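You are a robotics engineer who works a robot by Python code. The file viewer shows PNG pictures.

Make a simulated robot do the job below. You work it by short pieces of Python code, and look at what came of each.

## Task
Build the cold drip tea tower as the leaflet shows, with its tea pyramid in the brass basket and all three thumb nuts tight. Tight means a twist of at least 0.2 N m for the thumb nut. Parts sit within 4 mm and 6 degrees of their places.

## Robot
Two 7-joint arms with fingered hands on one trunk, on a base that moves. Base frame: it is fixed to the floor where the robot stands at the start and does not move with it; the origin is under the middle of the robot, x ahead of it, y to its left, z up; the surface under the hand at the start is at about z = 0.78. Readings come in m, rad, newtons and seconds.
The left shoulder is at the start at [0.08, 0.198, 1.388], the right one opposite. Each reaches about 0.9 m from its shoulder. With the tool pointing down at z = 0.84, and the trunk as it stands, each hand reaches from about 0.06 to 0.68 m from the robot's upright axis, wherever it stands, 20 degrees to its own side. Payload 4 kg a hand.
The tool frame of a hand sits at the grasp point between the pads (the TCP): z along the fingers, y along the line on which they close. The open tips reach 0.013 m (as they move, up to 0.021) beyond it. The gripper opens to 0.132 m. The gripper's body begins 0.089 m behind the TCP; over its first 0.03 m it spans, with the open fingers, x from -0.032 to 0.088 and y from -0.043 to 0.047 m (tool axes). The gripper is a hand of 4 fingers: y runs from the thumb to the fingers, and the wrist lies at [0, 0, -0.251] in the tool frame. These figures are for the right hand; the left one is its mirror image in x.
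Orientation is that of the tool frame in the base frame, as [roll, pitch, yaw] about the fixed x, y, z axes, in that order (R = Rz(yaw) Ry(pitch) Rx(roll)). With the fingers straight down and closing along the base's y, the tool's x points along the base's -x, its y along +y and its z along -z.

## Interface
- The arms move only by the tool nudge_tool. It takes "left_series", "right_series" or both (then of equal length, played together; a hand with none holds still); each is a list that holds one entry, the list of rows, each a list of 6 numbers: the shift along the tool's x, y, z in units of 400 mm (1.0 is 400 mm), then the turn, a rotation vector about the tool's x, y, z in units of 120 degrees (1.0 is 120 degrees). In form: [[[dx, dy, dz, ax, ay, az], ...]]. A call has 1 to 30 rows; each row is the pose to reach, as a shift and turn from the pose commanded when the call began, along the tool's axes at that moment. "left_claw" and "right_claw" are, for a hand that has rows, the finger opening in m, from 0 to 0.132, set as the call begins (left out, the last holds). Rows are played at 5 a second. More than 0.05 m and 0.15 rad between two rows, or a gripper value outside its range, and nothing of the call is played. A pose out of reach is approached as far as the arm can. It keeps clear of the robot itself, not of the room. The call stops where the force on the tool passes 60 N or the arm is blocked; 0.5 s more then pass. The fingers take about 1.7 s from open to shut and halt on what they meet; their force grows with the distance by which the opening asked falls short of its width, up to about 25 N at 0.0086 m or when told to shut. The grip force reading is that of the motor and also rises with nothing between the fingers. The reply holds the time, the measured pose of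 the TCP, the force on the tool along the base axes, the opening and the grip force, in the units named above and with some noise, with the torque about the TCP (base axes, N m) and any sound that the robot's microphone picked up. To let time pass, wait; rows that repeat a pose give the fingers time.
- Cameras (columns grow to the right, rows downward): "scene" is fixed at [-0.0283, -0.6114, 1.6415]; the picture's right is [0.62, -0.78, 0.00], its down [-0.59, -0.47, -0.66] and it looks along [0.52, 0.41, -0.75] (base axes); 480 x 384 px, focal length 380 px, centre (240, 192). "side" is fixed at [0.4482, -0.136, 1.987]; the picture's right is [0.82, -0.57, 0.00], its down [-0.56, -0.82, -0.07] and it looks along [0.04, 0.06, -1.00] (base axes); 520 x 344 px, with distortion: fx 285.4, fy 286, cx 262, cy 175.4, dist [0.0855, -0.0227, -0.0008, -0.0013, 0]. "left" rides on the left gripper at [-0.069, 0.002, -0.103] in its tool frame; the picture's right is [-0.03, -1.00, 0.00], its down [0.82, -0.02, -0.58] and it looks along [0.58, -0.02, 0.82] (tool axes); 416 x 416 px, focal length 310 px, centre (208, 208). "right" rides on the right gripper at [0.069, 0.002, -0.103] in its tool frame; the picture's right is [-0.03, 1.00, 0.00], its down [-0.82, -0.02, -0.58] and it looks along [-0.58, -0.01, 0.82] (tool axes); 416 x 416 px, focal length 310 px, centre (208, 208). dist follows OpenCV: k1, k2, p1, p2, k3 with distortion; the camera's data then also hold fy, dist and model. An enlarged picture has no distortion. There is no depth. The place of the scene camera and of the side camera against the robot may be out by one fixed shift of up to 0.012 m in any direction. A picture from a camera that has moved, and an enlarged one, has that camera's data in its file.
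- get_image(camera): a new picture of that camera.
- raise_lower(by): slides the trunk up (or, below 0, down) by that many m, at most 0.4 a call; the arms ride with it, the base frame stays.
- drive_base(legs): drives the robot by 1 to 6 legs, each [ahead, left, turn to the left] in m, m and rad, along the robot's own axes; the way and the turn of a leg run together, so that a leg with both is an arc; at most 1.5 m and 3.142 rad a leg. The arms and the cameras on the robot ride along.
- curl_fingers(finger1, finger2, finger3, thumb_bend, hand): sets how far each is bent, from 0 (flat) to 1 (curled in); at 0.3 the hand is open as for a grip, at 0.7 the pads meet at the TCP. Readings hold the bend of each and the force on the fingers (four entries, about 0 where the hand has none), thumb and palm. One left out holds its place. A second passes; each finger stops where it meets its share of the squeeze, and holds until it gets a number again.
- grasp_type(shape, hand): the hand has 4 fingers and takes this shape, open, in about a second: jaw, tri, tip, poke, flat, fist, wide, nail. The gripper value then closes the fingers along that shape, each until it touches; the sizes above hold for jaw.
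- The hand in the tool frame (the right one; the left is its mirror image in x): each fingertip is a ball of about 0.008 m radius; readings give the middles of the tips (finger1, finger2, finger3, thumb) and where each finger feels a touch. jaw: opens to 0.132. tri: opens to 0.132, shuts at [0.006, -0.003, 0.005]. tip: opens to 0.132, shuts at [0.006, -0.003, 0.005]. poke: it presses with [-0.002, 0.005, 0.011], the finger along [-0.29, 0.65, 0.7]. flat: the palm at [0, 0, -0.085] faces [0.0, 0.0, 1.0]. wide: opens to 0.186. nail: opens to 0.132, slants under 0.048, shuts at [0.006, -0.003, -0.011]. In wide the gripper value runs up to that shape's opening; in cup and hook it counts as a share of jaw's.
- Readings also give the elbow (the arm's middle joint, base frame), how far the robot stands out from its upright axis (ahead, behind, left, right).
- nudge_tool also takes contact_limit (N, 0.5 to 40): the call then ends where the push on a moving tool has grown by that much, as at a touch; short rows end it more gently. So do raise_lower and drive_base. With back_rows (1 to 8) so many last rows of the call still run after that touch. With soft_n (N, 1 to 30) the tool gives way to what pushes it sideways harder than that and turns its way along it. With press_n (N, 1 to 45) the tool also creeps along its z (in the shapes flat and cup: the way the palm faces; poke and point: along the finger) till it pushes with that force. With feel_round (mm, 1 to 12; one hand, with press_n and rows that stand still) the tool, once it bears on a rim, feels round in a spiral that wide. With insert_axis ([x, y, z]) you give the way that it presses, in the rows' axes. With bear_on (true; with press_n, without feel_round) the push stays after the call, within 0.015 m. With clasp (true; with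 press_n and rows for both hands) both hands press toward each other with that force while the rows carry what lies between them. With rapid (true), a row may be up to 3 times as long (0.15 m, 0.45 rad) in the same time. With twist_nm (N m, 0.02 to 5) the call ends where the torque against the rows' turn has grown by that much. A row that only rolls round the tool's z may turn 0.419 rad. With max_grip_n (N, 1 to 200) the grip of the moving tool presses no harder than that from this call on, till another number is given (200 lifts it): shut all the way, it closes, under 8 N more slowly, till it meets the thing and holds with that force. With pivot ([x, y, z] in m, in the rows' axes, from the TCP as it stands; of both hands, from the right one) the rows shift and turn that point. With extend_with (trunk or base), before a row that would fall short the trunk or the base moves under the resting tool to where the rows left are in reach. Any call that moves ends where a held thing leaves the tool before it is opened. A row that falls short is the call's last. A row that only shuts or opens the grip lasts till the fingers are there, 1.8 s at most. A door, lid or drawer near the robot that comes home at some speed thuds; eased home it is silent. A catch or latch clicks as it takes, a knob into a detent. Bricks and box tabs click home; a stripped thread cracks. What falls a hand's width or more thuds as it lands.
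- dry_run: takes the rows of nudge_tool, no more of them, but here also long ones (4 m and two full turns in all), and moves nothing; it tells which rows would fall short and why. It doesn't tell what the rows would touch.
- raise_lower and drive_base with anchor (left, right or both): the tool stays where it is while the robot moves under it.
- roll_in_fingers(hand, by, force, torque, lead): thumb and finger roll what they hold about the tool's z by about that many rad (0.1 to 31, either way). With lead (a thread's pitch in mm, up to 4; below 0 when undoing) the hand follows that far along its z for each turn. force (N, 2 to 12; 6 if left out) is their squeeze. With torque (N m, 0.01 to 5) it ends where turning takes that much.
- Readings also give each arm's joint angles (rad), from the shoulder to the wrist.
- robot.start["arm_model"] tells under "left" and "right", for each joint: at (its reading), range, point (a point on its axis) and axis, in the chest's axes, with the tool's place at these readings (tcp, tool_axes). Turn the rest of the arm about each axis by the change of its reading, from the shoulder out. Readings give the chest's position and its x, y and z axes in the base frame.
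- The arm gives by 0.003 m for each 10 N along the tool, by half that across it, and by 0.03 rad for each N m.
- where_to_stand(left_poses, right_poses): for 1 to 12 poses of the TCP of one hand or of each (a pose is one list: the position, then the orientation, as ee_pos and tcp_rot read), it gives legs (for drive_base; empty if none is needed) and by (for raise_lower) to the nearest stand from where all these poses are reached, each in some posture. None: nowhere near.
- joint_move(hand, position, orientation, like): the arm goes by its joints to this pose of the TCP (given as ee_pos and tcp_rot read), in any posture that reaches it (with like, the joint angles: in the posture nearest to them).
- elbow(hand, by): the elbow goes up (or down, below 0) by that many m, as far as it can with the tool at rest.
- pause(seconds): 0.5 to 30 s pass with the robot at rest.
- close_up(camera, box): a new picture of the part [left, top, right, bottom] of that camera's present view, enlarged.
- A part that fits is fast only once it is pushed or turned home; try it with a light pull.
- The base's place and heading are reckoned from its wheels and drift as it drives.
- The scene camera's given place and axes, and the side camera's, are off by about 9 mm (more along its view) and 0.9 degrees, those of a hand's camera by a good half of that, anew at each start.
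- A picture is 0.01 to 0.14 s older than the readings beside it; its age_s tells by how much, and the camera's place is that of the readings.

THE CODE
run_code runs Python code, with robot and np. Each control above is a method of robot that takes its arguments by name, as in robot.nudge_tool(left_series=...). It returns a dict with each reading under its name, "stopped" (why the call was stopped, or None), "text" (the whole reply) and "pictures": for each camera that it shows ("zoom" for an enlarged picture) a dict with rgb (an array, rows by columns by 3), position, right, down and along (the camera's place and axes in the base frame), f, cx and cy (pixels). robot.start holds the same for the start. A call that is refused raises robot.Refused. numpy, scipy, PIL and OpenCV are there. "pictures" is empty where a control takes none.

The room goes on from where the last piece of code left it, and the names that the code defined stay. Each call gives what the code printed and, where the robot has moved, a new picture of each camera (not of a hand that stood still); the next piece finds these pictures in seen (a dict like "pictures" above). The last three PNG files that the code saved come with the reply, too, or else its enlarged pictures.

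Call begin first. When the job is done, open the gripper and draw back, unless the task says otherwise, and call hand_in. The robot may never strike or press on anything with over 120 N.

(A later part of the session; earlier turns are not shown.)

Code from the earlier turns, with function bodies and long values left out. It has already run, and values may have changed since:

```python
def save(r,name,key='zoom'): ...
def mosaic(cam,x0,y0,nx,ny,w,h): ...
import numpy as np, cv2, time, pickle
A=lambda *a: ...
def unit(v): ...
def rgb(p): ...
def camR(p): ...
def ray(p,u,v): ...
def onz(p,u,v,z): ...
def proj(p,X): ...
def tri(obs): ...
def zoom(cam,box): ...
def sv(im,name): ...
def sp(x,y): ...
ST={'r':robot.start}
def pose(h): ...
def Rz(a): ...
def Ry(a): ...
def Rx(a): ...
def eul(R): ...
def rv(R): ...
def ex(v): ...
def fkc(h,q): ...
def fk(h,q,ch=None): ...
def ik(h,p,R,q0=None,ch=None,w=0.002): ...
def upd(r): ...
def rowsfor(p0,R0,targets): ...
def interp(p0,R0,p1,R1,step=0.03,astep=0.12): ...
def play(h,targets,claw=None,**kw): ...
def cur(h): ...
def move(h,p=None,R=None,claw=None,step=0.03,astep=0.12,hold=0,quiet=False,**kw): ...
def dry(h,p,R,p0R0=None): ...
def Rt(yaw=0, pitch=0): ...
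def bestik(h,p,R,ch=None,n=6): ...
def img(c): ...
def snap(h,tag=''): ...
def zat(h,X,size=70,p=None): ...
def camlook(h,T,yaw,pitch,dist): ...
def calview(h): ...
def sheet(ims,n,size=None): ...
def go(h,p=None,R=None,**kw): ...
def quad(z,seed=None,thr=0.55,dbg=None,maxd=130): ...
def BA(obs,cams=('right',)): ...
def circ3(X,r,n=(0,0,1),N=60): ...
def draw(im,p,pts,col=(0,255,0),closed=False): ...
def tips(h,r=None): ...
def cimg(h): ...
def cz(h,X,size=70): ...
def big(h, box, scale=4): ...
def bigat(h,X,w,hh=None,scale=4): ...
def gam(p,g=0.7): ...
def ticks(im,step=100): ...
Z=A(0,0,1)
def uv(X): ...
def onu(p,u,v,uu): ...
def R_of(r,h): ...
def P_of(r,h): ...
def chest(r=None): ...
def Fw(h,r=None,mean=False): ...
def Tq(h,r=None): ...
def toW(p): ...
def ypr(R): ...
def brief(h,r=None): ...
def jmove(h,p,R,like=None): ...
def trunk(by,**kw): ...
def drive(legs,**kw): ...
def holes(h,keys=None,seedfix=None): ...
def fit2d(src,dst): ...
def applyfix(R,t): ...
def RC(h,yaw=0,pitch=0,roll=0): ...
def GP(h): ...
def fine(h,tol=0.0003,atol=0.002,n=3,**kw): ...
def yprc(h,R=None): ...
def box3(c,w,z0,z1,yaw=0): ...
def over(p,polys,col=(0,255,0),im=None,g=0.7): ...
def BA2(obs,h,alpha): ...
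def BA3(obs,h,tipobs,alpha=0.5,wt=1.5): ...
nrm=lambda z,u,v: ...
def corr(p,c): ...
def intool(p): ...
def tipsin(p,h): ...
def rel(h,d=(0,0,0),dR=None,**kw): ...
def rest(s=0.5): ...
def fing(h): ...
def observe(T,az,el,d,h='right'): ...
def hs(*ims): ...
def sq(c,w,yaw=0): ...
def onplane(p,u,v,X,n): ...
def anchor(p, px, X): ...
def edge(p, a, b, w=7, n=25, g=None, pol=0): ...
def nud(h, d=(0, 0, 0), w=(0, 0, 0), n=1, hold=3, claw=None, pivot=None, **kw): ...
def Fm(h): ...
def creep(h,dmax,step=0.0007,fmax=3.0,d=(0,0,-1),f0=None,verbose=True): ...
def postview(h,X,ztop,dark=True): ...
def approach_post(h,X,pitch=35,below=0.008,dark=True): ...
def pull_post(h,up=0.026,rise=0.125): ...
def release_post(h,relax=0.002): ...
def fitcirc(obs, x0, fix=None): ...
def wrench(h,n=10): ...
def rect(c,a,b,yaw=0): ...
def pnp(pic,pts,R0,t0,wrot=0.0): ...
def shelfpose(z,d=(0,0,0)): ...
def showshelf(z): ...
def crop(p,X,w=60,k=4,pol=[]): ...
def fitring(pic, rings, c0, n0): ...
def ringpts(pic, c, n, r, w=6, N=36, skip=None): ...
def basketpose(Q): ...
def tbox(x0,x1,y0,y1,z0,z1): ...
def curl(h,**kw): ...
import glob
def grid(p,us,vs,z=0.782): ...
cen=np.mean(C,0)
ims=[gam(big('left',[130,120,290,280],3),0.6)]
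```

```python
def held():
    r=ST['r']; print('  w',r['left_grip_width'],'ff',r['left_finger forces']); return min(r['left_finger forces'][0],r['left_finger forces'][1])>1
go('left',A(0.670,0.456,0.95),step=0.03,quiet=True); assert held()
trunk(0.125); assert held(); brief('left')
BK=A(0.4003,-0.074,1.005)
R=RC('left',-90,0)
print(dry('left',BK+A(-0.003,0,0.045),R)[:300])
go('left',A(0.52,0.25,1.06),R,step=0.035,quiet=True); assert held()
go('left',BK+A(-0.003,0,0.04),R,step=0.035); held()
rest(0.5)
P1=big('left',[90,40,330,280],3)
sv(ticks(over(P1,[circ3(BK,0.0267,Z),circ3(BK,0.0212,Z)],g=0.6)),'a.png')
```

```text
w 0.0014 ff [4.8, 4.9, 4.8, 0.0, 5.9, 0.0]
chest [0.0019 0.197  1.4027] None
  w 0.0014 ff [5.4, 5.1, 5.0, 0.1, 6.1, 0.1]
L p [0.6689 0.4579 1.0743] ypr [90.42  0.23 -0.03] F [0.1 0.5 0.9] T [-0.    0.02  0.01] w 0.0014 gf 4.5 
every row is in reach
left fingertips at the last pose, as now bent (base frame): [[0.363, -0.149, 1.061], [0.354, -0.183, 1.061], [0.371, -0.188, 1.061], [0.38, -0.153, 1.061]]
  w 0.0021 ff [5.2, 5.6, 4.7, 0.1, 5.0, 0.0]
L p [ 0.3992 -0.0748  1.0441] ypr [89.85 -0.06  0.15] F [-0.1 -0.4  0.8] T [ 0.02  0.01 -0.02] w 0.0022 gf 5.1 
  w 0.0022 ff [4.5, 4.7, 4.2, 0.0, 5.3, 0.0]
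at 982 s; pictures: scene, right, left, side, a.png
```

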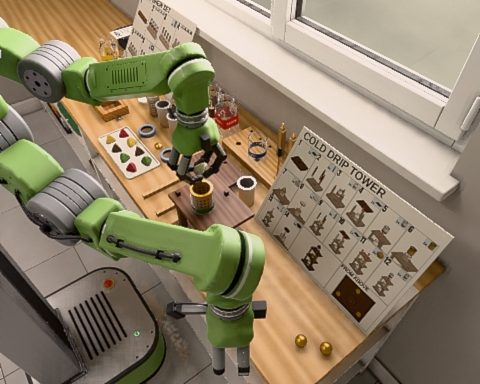

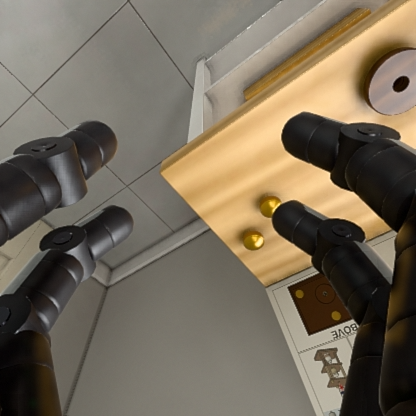

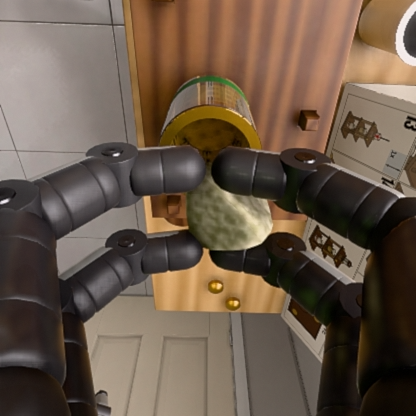

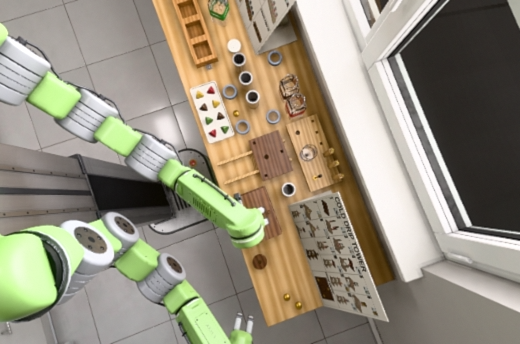

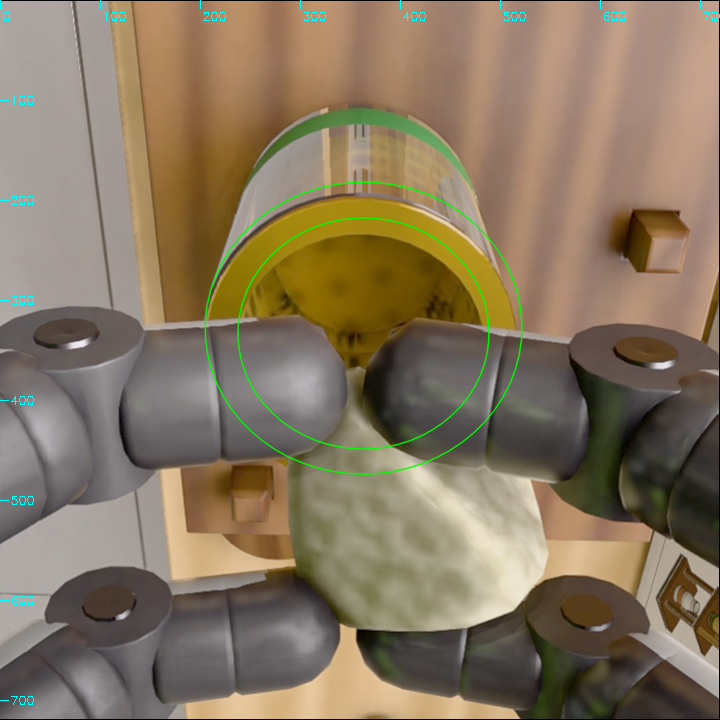

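```python
ci,e=fitcirc([(P1,[(360,234),(247,310),(478,318),(300,250),(420,252)])],[0.4,-0.076,1.005,0.0212],fix={2:1.005,3:0.0212}); print(ci,e)
co,e=fitcirc([(P1,[(360,198),(211,312),(512,322),(270,226),(450,230)])],[0.4,-0.076,1.005,0.0267],fix={2:1.005,3:0.0267}); print(co,e,P1['pt'])
Bc=A(*(ci[:2]+co[:2])/2,1.005); d=Bc+A(-0.0035,0,0)-P1['pt']; print(d)
assert np.linalg.norm(d[:2])<0.005
rel('left',[d[0],d[1],-0.02],step=0.01,quiet=True); held()
r=rel('left',[0,0,d[2]+0.02+0.003],step=0.004,contact_limit=1.8); held()
P2=big('left',[90,80,330,320],3); print(P2['pt'])
sv(ticks(over(P2,[circ3(Bc,0.0267,Z),circ3(Bc,0.0212,Z)],g=0.6)),'a.png'); sv(gam(bigat('scene',Bc,50,40,10),0.7),'b.png')
```

```text
[ 0.3999 -0.077   1.005   0.0212] 0.44
[ 0.3997 -0.0769  1.005   0.0267] 0.65 [ 0.3997 -0.0741  1.0443]
[-0.0034 -0.0029 -0.0393]
  w 0.0022 ff [4.7, 4.9, 4.6, 0.0, 5.3, 0.0]
L p [ 0.3943 -0.0764  1.0072] ypr [89.85 -0.06  0.15] F [-0.2  0.   0.8] T [ 0.02  0.06 -0.01] w 0.0022 gf 4.6 
  w 0.0022 ff [4.6, 5.0, 4.8, 0.0, 5.3, 0.1]
[ 0.3946 -0.0769  1.0082]
at 985 s; pictures: scene, left, side, a.png, b.png
```

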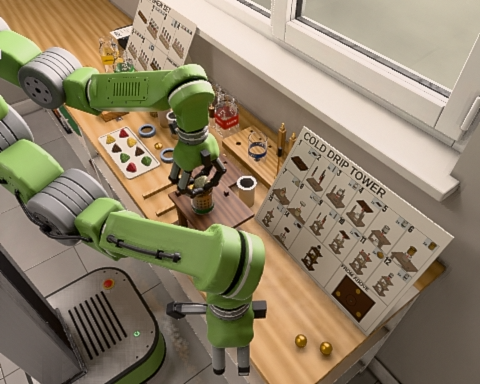

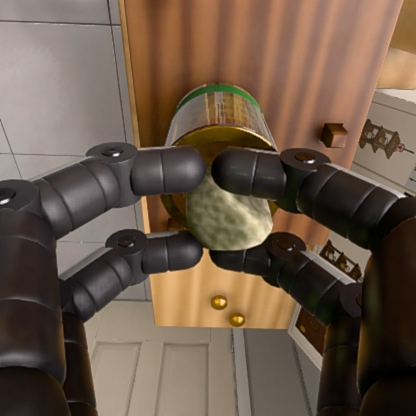

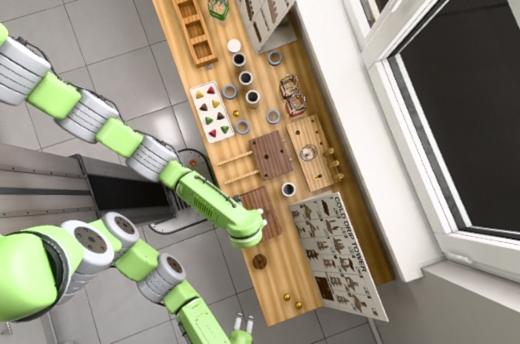

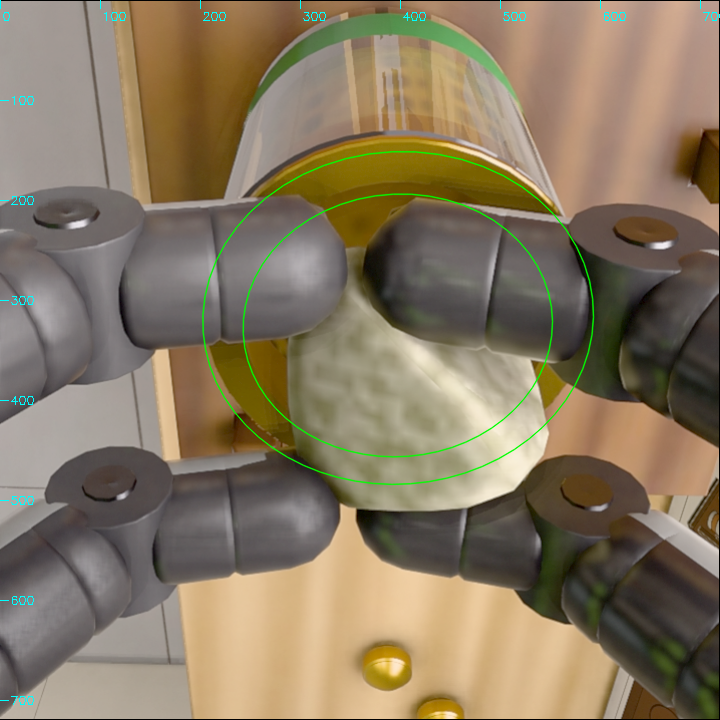

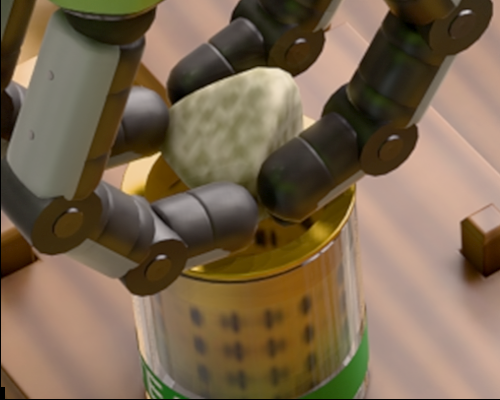

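```python
r=rel('left',[0.0005,0.0007,-0.004],step=0.002,contact_limit=1.8); held()
r=move('left',claw=0.03,hold=6); print([ (k,r[k]) for k in r if 'sound' in k or 'hear' in k]); print(r['text'][-300:])
go('left',cur('left')[0]+A(0,0,0.03),step=0.01,quiet=True)
go('left',cur('left')[0]+A(0,-0.045,0.02),step=0.02)
rest(0.5)
P2=bigat('left',Bc,200,200,3)
sv(gam(P2,0.6),'a.png'); sv(gam(bigat('scene',Bc-0.02*Z,50,50,10),0.7),'b.png')
```

```text
L p [ 0.3942 -0.0765  1.0052] ypr [89.85 -0.06  0.15] F [ 0.7  0.2 -0.4] T [-0.01  0.02  0.01] w 0.0022 gf 5.2 
  w 0.0022 ff [4.6, 5.0, 4.9, 0.0, 5.3, 0.0]
L p [ 0.3942 -0.0765  1.0052] ypr [89.85 -0.06  0.15] F [0.  0.  0.8] T [ 0.    0.   -0.01] w 0.0291 gf 0.0 
[]
of: [3.316, -2.793]
trunk travel left (down, up): [-0.826, 0.014]
robot x, y, heading: [0.0463, 0.1909, -0.251]
stands out: [0.467, 0.275, 0.289, 0.669]
chest position: [0.0504, 0.1892, 1.4164]
chest axes: [[0.9695, -0.2451, -0.0015], [0.2451, 0.9695, 0.0025], [0.0009, -0.0028, 1.0]]
stops so far: 1
L p [ 0.3966 -0.1203  1.0539] ypr [89.85 -0.    0.15] F [-0.1  0.3 -0.2] T [-0.01  0.01 -0.01] w 0.0291 gf 0.1
at 992 s; pictures: scene, left, side, a.png, b.png
```

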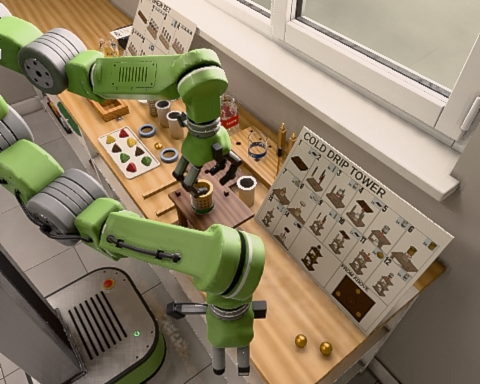

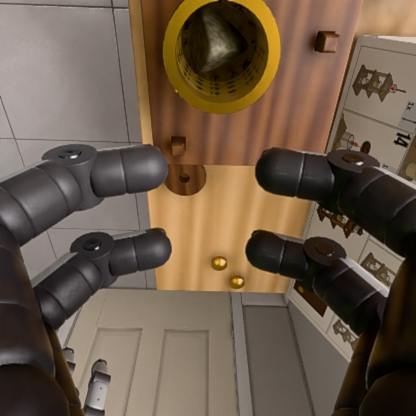

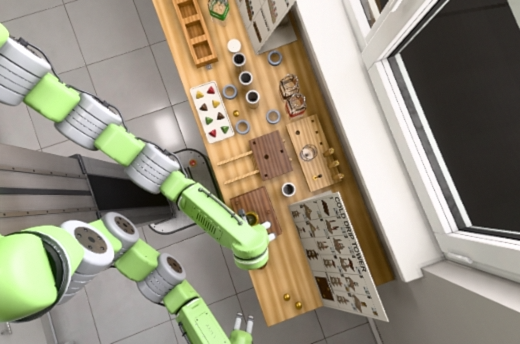

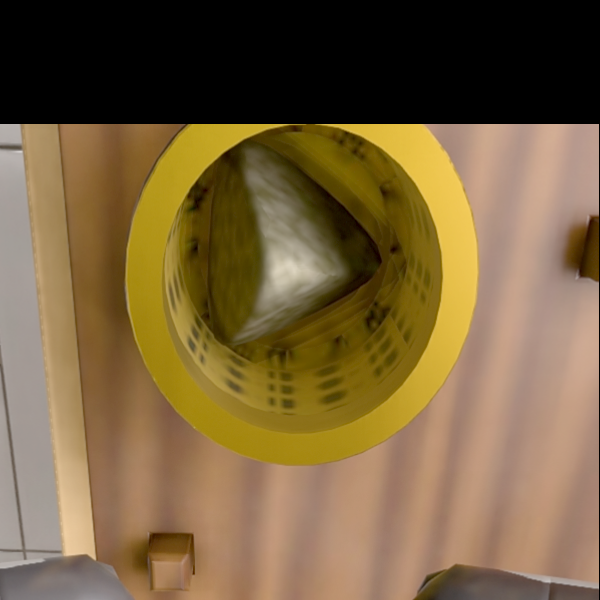

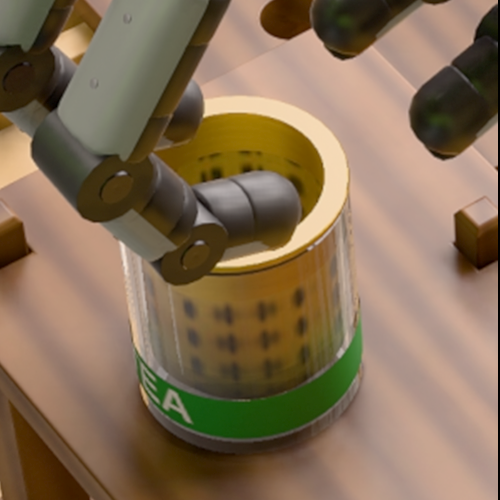

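```python
for z in (0.985,0.975,0.965,0.955,0.945):
    C=[onz(P2,*q,z) for q in [(243,138),(382,262),(225,345)]]
    print(z,[round(np.linalg.norm(C[i]-C[i-1]),4) for i in range(3)],np.mean(C,0))
ci,e=fitcirc([(P2,[(163,280),(441,270),(300,432),(300,125),(200,385),(405,385)])],[0.4,-0.076,1.005,0.0212],fix={3:0.0212}); print(ci,e)
print(sorted(glob.glob('*.png')))
L=big('scene',[255,120,455,340],5); sv(gam(L,0.9),'a.png')
sv(gam(bigat('scene',A(0.58,0.635,0.79),40,36,12),0.8),'b.png')
```

```text
0.985 [np.float64(0.0305), np.float64(0.0287), np.float64(0.0295)] [ 0.3973 -0.0731  0.985 ]
0.975 [np.float64(0.0322), np.float64(0.0304), np.float64(0.0312)] [ 0.3975 -0.0743  0.975 ]
0.965 [np.float64(0.034), np.float64(0.0321), np.float64(0.0329)] [ 0.3977 -0.0756  0.965 ]
0.955 [np.float64(0.0358), np.float64(0.0337), np.float64(0.0346)] [ 0.3979 -0.0768  0.955 ]
0.945 [np.float64(0.0375), np.float64(0.0354), np.float64(0.0363)] [ 0.398 -0.078  0.945]
[ 0.4002 -0.0763  1.0024  0.0212] 0.36
['a.png', 'b.png', 'c.png', 'm.png', 'm2.png', 'm3.png', 'w.png']
at 992 s; pictures: a.png, b.png
```

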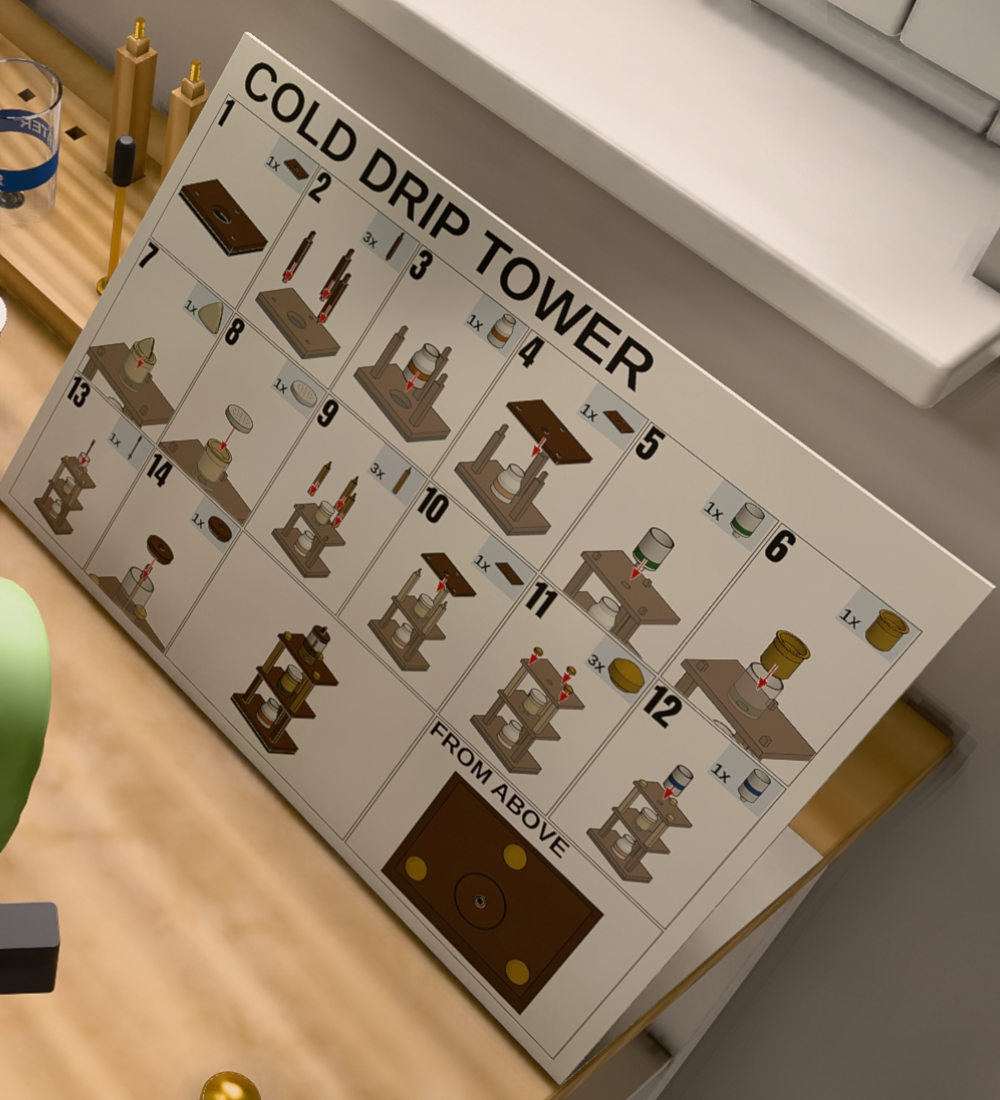

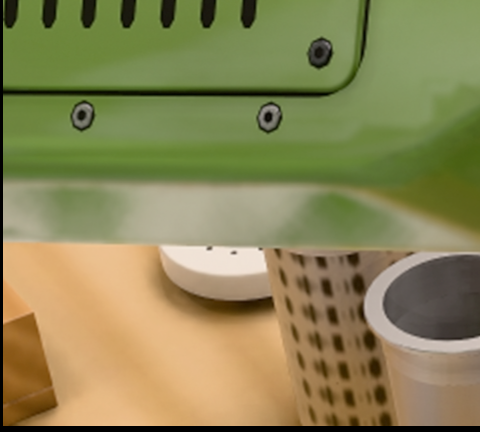

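```python
go('left',A(0.45,0.10,1.075),RC('left',-70,0),step=0.04,quiet=True)
r=upd(robot.grasp_type(shape='jaw',hand='left'))
go('left',A(0.53,0.40,1.07),RC('left',-20,0),claw=0.075,step=0.04,max_grip_n=200,quiet=True)
trunk(-0.09)
go('left',A(0.56,0.635,0.96),RC('left',0,0),step=0.035)
rest(0.5)
P1=bigat('left',A(0.58,0.635,0.79),150,150,5)
sv(ticks(gam(P1,0.8)),'a.png'); S2=bigat('scene',A(0.58,0.635,0.79),40,36,14); sv(ticks(gam(S2,0.8)),'b.png')
```

```text
chest [0.0007 0.1971 1.3426] None
L p [0.5603 0.6361 0.9596] ypr [179.92  -0.29  -0.03] F [ 0.3  0.1 -0.1] T [ 0.03 -0.02  0.03] w 0.0759 gf 0.0
at 1001 s; pictures: scene, right, left, side, a.png, b.png
```

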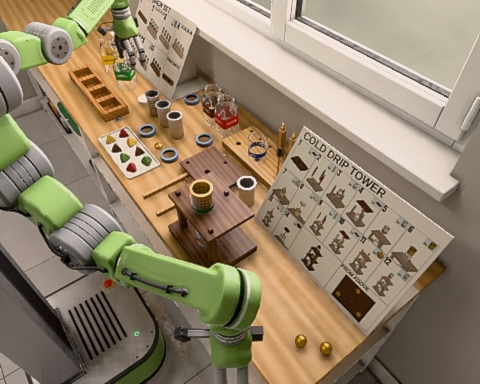

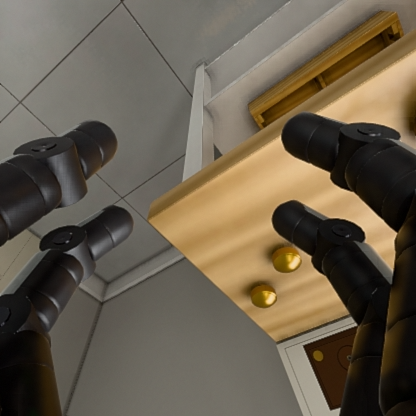

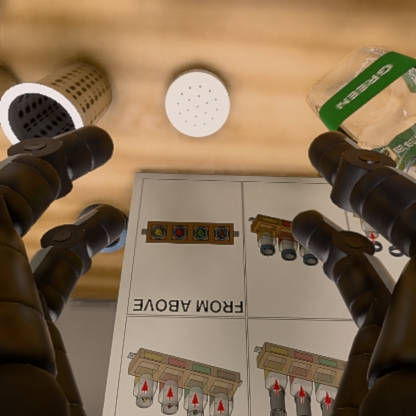

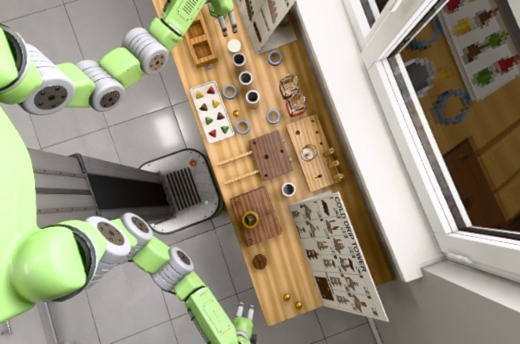

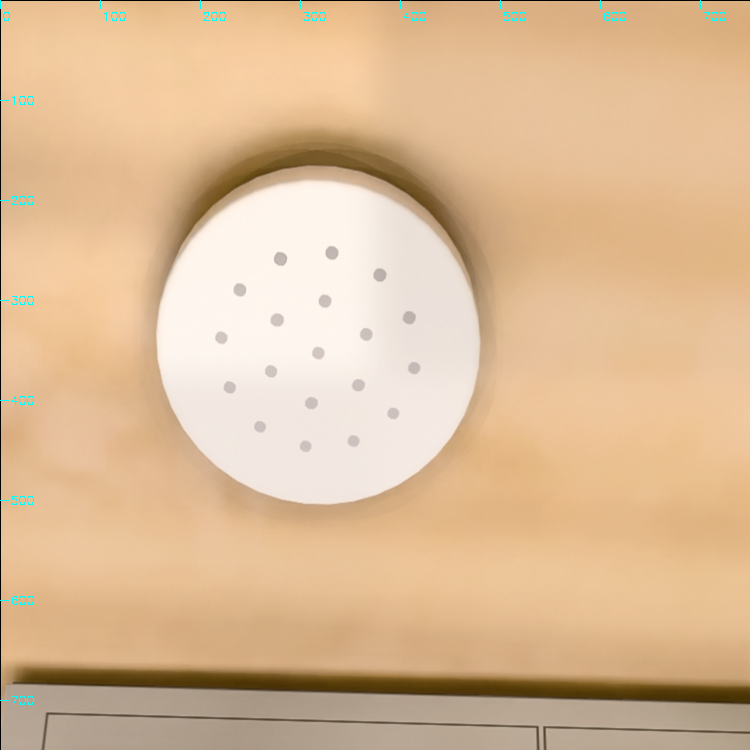

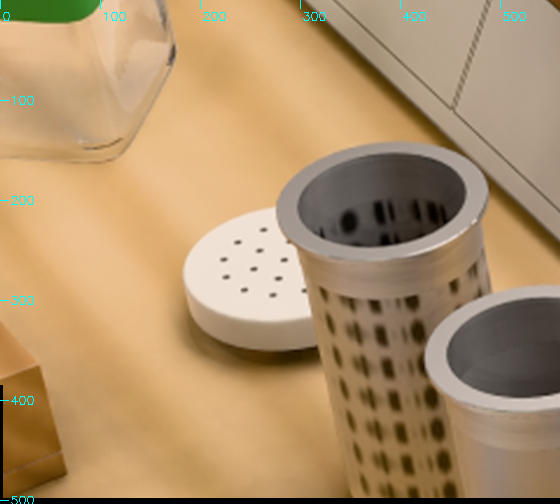

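```python
print('tri scene',tri([(P1,318,353),(S2,254,269)]))
print('leaflet edge',onz(P1,20,683,0.782),onz(P1,740,702,0.782))
go('left',A(0.53,0.628,0.87),RC('left',0,15),step=0.025)
rest(0.5)
P2=bigat('left',A(0.58,0.628,0.795),150,150,5)
sv(ticks(gam(P2,0.9)),'a.png')
```

```text
tri scene (array([0.5713, 0.6255, 0.7952]), [0.0033, 0.0033])
leaflet edge [0.6488 0.5633 0.782 ] [0.6488 0.7131 0.782 ]
L p [0.5307 0.6278 0.871 ] ypr [179.8  -15.36  -0.03] F [-0.1 -0.   0. ] T [-0.02  0.01 -0.01] w 0.0759 gf 0.0
at 1003 s; pictures: scene, left, side, a.png
```

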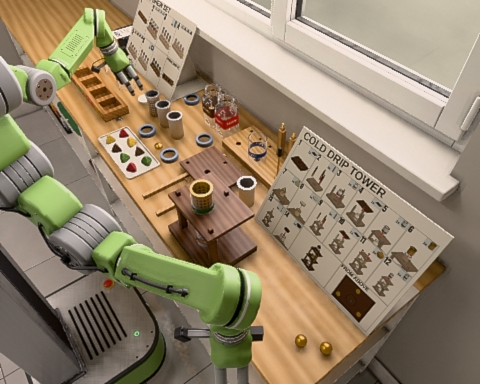

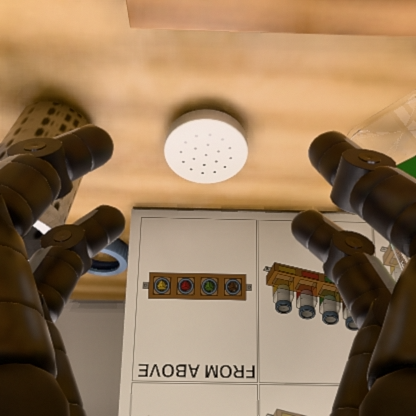

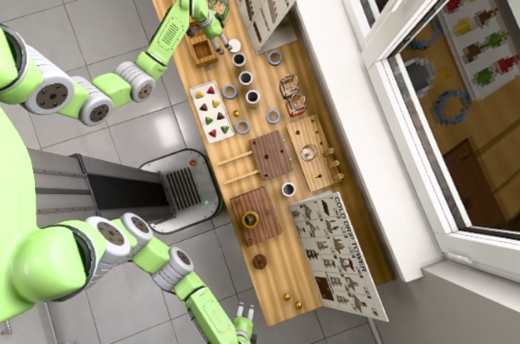

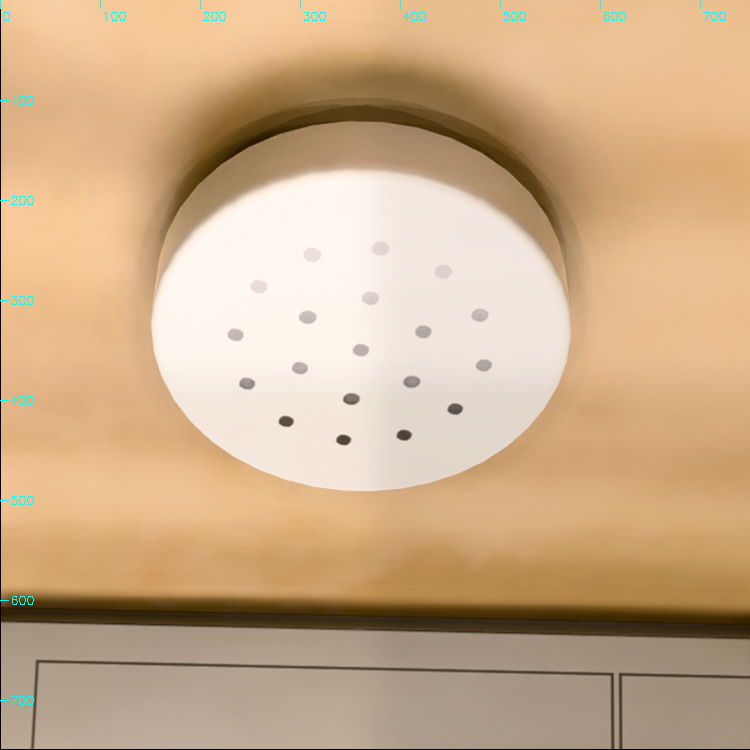

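```python
X,e=tri([(P1,318,353),(P2,361,350)]); print(X,e)
print(fitcirc([(P1,[(157,340),(480,342),(320,504),(320,180)]),(P2,[(151,328),(570,330),(361,491),(361,169)])],[0.57,0.628,0.798,0.026]))
print('side bottom',onplane(P2,361,121,X-A(0.0265,0,0),(1,0,0)),onplane(P2,361,169,X-A(0.0265,0,0),(1,0,0)))
```

```text
[0.5743 0.6255 0.7965] [0.0005, 0.0005]
(array([0.5744, 0.6255, 0.7958, 0.0278]), np.float64(0.49))
side bottom [0.5478 0.6253 0.7839] [0.5478 0.6255 0.7941]
at 1003 s; pictures: none, as the robot has not moved
```

```python
DISC=A(0.5744,0.6255,0.796); R=RC('left',0,0)
go('left',A(0.5744,0.6255,0.85),R,claw=0.064,step=0.02,quiet=True)
go('left',A(0.5744,0.6255,0.822),R,step=0.012,quiet=True); rest(0.5)
P3=bigat('left',DISC,220,180,3)
pts=ringpts(P3,DISC,Z,0.0277,w=14); c,e=fitcirc([(P3,pts)],[*DISC,0.0277],fix={2:0.796}); print(c,e,len(pts),P3['pt'])
im=over(P3,[circ3(DISC,0.0277,Z)],g=0.7)
for q in pts: cv2.circle(im,(int(q[0]),int(q[1])),2,(255,0,0),-1)
sv(ticks(im),'a.png')
```

```text
[0.5738 0.6261 0.796  0.0279] 1.45 35 [0.5752 0.6249 0.8232]
at 1006 s; pictures: scene, left, side, a.png
```

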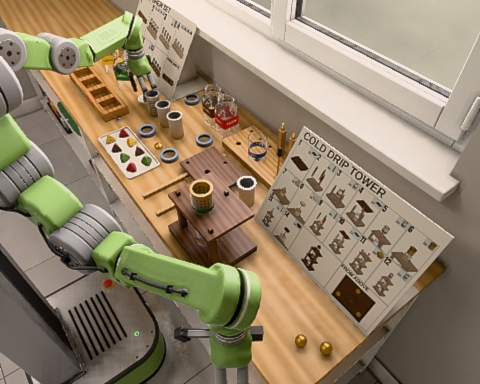

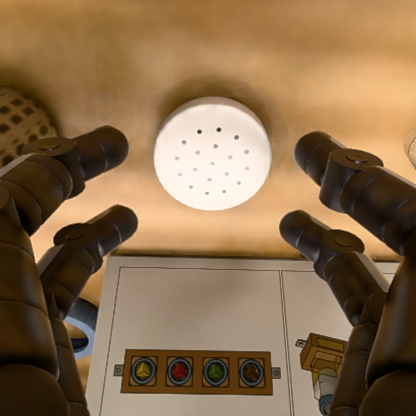

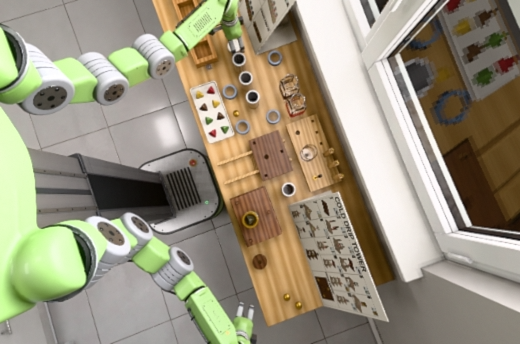

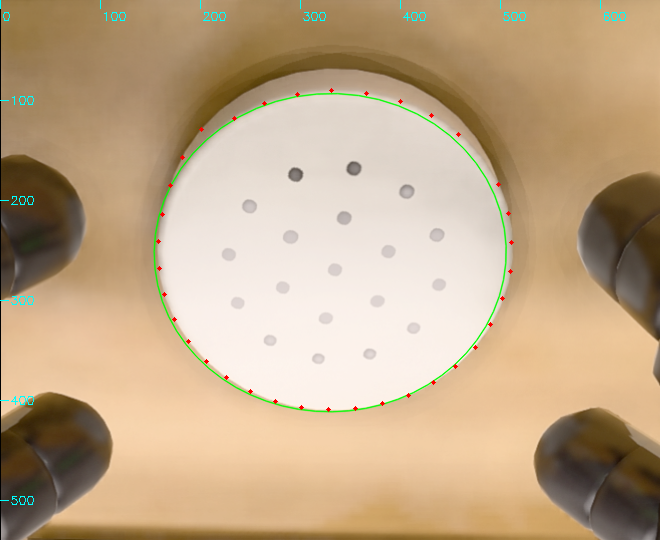

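```python
r=rel('left',[-0.0008,0.001,-0.020],step=0.005,contact_limit=3)
f0=wrench('left',2)[0]
s,F=creep('left',0.009,0.001,1.2,f0=f0); brief('left')
nud('left',[0,0,0.0015])
r=move('left',claw=0.03,hold=6,max_grip_n=10); fing('left'); print(Fm('left'))
assert r['left_grip_width']>0.035
r=rel('left',[0,0,0.02],step=0.005); fing('left'); print(wrench('left',4)[0]-f0)
P3=big('left',[100,70,320,290],3); sv(ticks(gam(P3,0.8)),'a.png'); sv(gam(bigat('scene',A(0.574,0.625,0.82),40,36,14),0.8),'b.png')
```

```text
L p [0.575  0.6263 0.8013] ypr [-179.97   -0.29   -0.03] F [-0.1  0.1  0.2] T [-0.02  0.    0.  ] w 0.0637 gf 0.1 
creep [(1.0, [0.0, 0.0, 0.6]), (2.0, [0.2, -0.0, 0.4]), (3.0, [0.2, -0.1, 0.4]), (4.0, [0.1, -0.1, 0.2]), (5.0, [-0.1, -0.2, 0.2]), (6.0, [0.1, 0.0, 0.1]), (7.0, [0.3, -0.2, 0.4]), (8.0, [0.1, 0.3, 0.4]), (9.0, [0.4, 0.0, 1.1])] 
L p [0.5756 0.6263 0.7937] ypr [-179.97   -0.29   -0.03] F [0.8 0.3 1. ] T [-0.06  0.06  0.04] w 0.0638 gf 0.1 
L p [0.5754 0.6263 0.794 ] ypr [-179.97   -0.29   -0.03] F [ 0.8  0.  -0.3] T [-0.01  0.02  0.03] w 0.0419 gf 9.9 
  ff [7.7, 6.5, 6.2, 0.0, 7.5, 0.0] tips [[-0.0184, 0.0279, 0.0049], [0.0178, 0.0269, 0.004], [0.0177, -0.0269, 0.0059], [-0.0193, -0.0273, 0.0047]] {'left_touch': [[-0.0157, 0.0233, 0.005], [0.0164, 0.0212, 0.0051], [0.0154, -0.0232, 0.0046], [-0.0167, -0.0228, 0.005]]}
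[-0.2457  0.1541 -0.05  ]
L p [0.5744 0.6255 0.8145] ypr [-179.97   -0.4    -0.03] F [ 0.   0.  -1.2] T [-0.01 -0.02  0.  ] w 0.0419 gf 9.7 
  ff [7.7, 6.7, 6.3, 0.0, 7.5, 0.0] tips [[-0.0184, 0.0279, 0.0049], [0.0178, 0.0269, 0.004], [0.0178, -0.0266, 0.0043], [-0.0198, -0.0284, 0.0045]] {'left_touch': [[-0.0161, 0.0235, 0.0052], [0.0161, 0.0217, 0.005], [0.0146, -0.0229, 0.0046], [-0.0157, -0.023, 0.0048]]}
[ 0.1217  0.16   -0.305 ]
at 1023 s; pictures: scene, left, side, a.png, b.png
```

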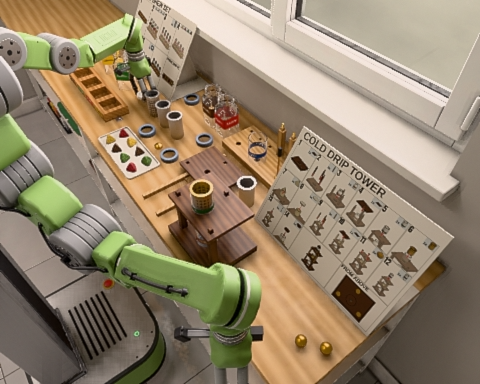

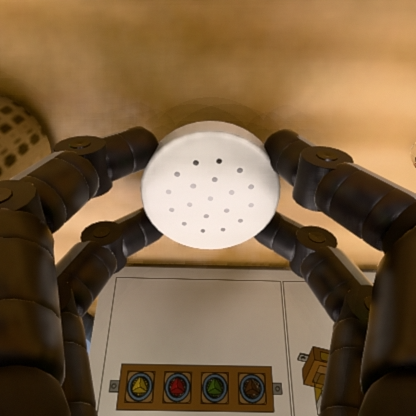

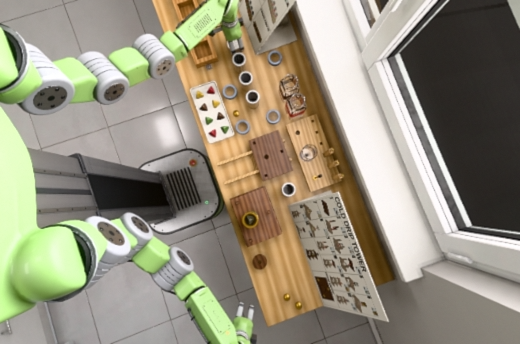

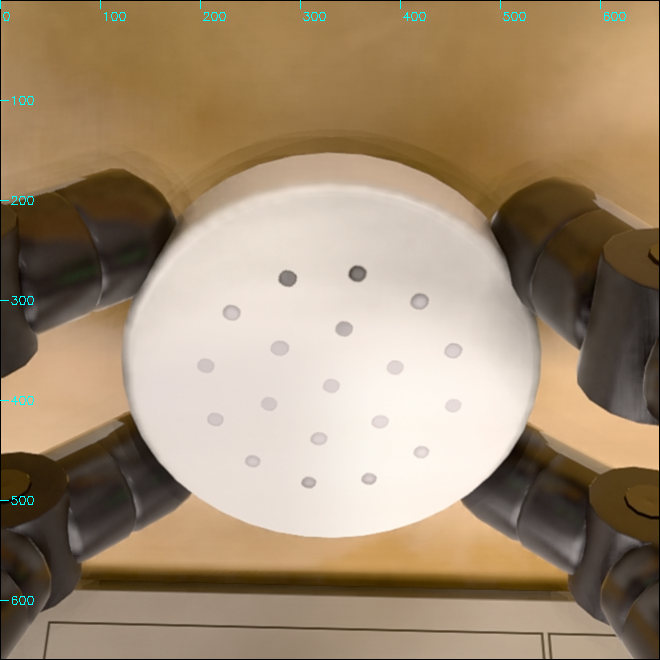

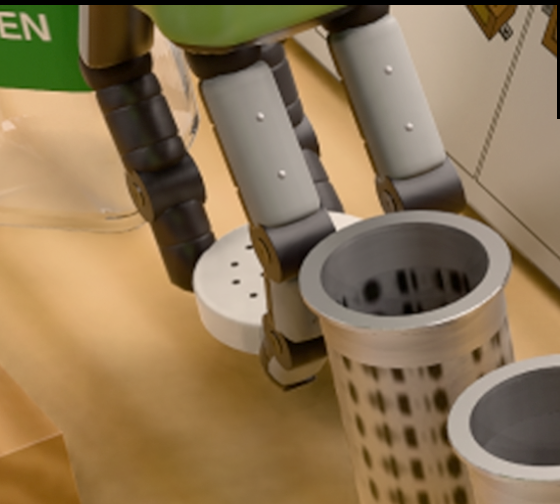

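```python
Pt=intool(P3)
pts=[(122,355),(541,355),(330,538),(330,186),(190,492),(470,490),(185,228),(480,228)]
c,e=fitcirc([(Pt,pts)],[0,0,0,0.0277],fix={3:0.0277}); print('disc in tool',c,e, onz(Pt,331,386,c[2]))
DT=c[:3].copy()
go('left',A(0.56,0.62,0.96),step=0.03,quiet=True)
trunk(0.08)
go('left',A(0.50,0.30,1.06),RC('left',-45,0),step=0.04,quiet=True)
R=RC('left',-90,0)
go('left',A(0.3995,-0.0765,1.055),R,step=0.04)
rest(0.5)
P1=big('left',[90,40,330,280],3)
sv(ticks(over(P1,[circ3(Bc,0.0267,Z),circ3(Bc,0.0212,Z)],g=0.7)),'a.png')
S1=bigat('scene',A(0.40,-0.075,1.02),50,50,12); sv(ticks(gam(S1,0.8)),'b.png')
```

```text
disc in tool [-0.0007 -0.0002 -0.0019  0.0277] 0.56 [-0.0001 -0.0002 -0.0019]
chest [0.003  0.1969 1.4231] None
L p [ 0.3983 -0.0781  1.0574] ypr [90.25  0.34  0.15] F [-0.7  0.8  0.6] T [-0.01 -0.   -0.01] w 0.0415 gf 10.1
at 1031 s; pictures: scene, right, left, side, a.png, b.png
```

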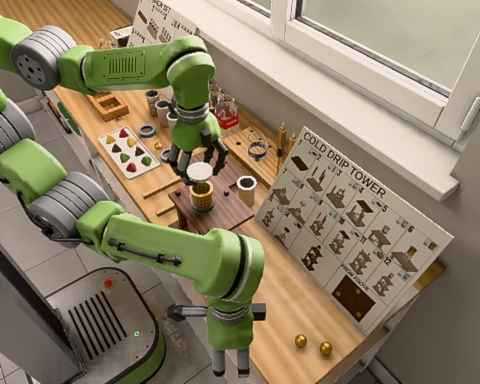

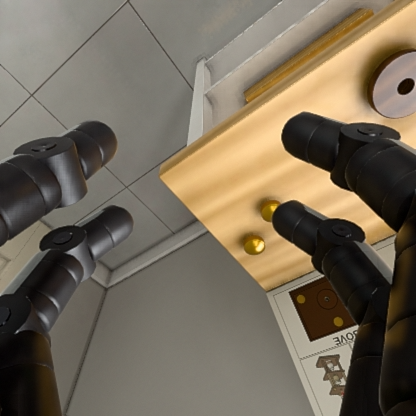

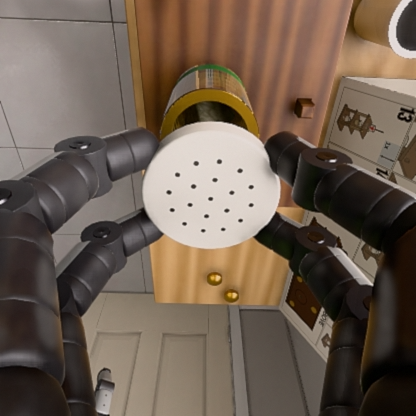

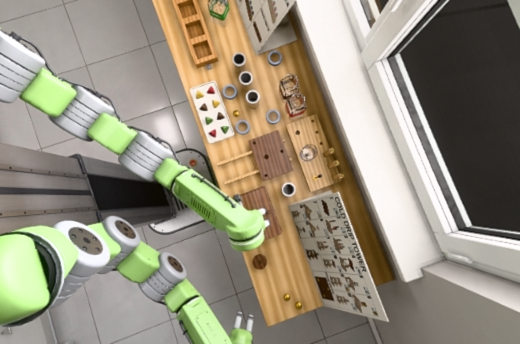

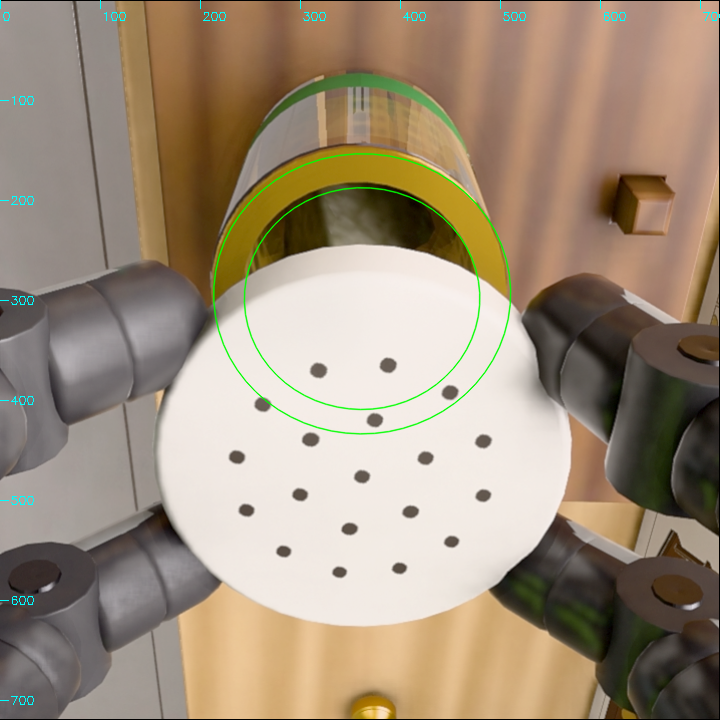

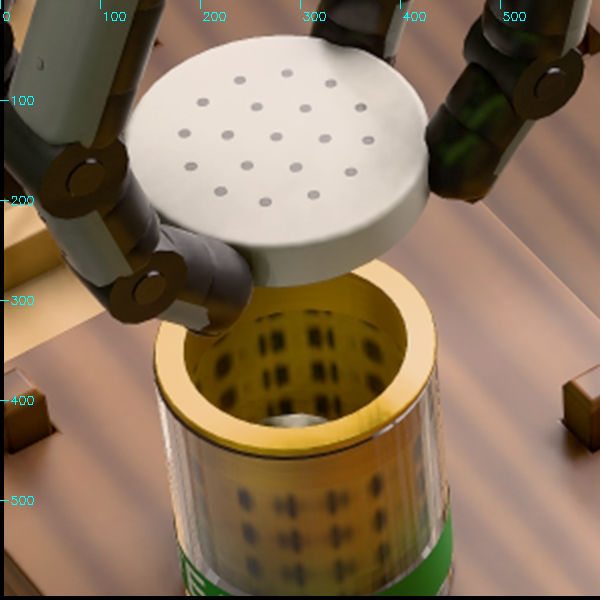

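```python
Dw=P1['pt']+P1['Rt']@A(-0.0002,-0.0002,-0.0019); print('disc',Dw, proj(P1,Dw))
Sa=anchor(S1,(276,136),Dw)
oL=[(P1,[(360,184),(247,272),(476,273),(300,198),(420,200)])]; oLo=[(P1,[(360,147),(212,280),(509,285),(270,178),(450,180)])]
oS=[(Sa,[(184,352),(406,345),(295,426),(230,412),(365,408)])]; oSo=[(Sa,[(154,355),(436,347),(295,449)])]
print(fitcirc(oL+oS,[0.4,-0.076,1.005,0.0212]),fitcirc(oL,[0.4,-0.076,1.005,0.0212],fix={3:0.0212}),fitcirc(oLo+oSo,[0.4,-0.076,1.005,0.0267]))
print('scene only',fitcirc(oS,[0.4,-0.076,1.005,0.0212],fix={2:1.005}))
```

```text
disc [ 0.3996 -0.0775  1.0594] [360.798  475.6534]
(array([ 0.3995, -0.0769,  1.003 ,  0.0212]), np.float64(0.46)) (array([ 0.3995, -0.0768,  1.0032,  0.0212]), np.float64(0.26)) (array([ 0.3994, -0.0769,  1.0032,  0.0269]), np.float64(0.32))
scene only (array([ 0.3986, -0.0785,  1.005 ,  0.0211]), np.float64(0.46))
at 1031 s; pictures: none, as the robot has not moved
```

```python
r=rel('left',[0,0.0006,-0.036],step=0.008,contact_limit=2.5)
f0=wrench('left',3)[0]
S1=bigat('scene',A(0.40,-0.075,1.01),50,50,12); P1=big('left',[90,40,330,280],3); print(P1['pt'])
s,F=creep('left',0.014,0.001,1.5,f0=f0); brief('left'); print(wrench('left',4))
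S2=bigat('scene',A(0.40,-0.075,1.01),50,50,12);P2=big('left',[90,40,330,280],3); print(P2['pt'])
sv(hs(ticks(gam(S1,0.8)),ticks(gam(S2,0.8))),'a.png'); sv(ticks(gam(P2,0.8)),'b.png')
```

```text
L p [ 0.3989 -0.075   1.0202] ypr [90.25 -0.23  0.15] F [0.2 0.1 0.9] T [-0.02  0.01 -0.01] w 0.0415 gf 10.3 
[ 0.4    -0.0747  1.0206]
creep [(1.0, [0.2, 0.1, -0.4]), (2.0, [-0.1, -0.3, 0.0]), (3.0, [-0.4, 0.1, -0.4]), (4.0, [0.2, -0.3, -0.2]), (5.0, [-0.1, -0.4, 0.1]), (6.0, [-0.2, -0.2, 0.1]), (7.0, [-0.3, 0.1, 0.3]), (8.0, [0.1, 0.2, 0.2]), (9.0, [0.1, 0.0, 0.4]), (10.0, [-0.4, -0.2, 1.4]), (11.0, [0.3, 0.0, 2.8])] 
L p [ 0.4009 -0.0752  1.0112] ypr [90.08 -0.17  0.09] F [ 1.2 -0.2  2.7] T [-0.04 -0.02 -0.04] w 0.0409 gf 10.0 
(array([ 0.3333, -0.0931,  2.56  ]), array([ 0.0226, -0.0278, -0.005 ]))
[ 0.4009 -0.0751  1.0121]
at 1047 s; pictures: scene, left, side, a.png, b.png
```

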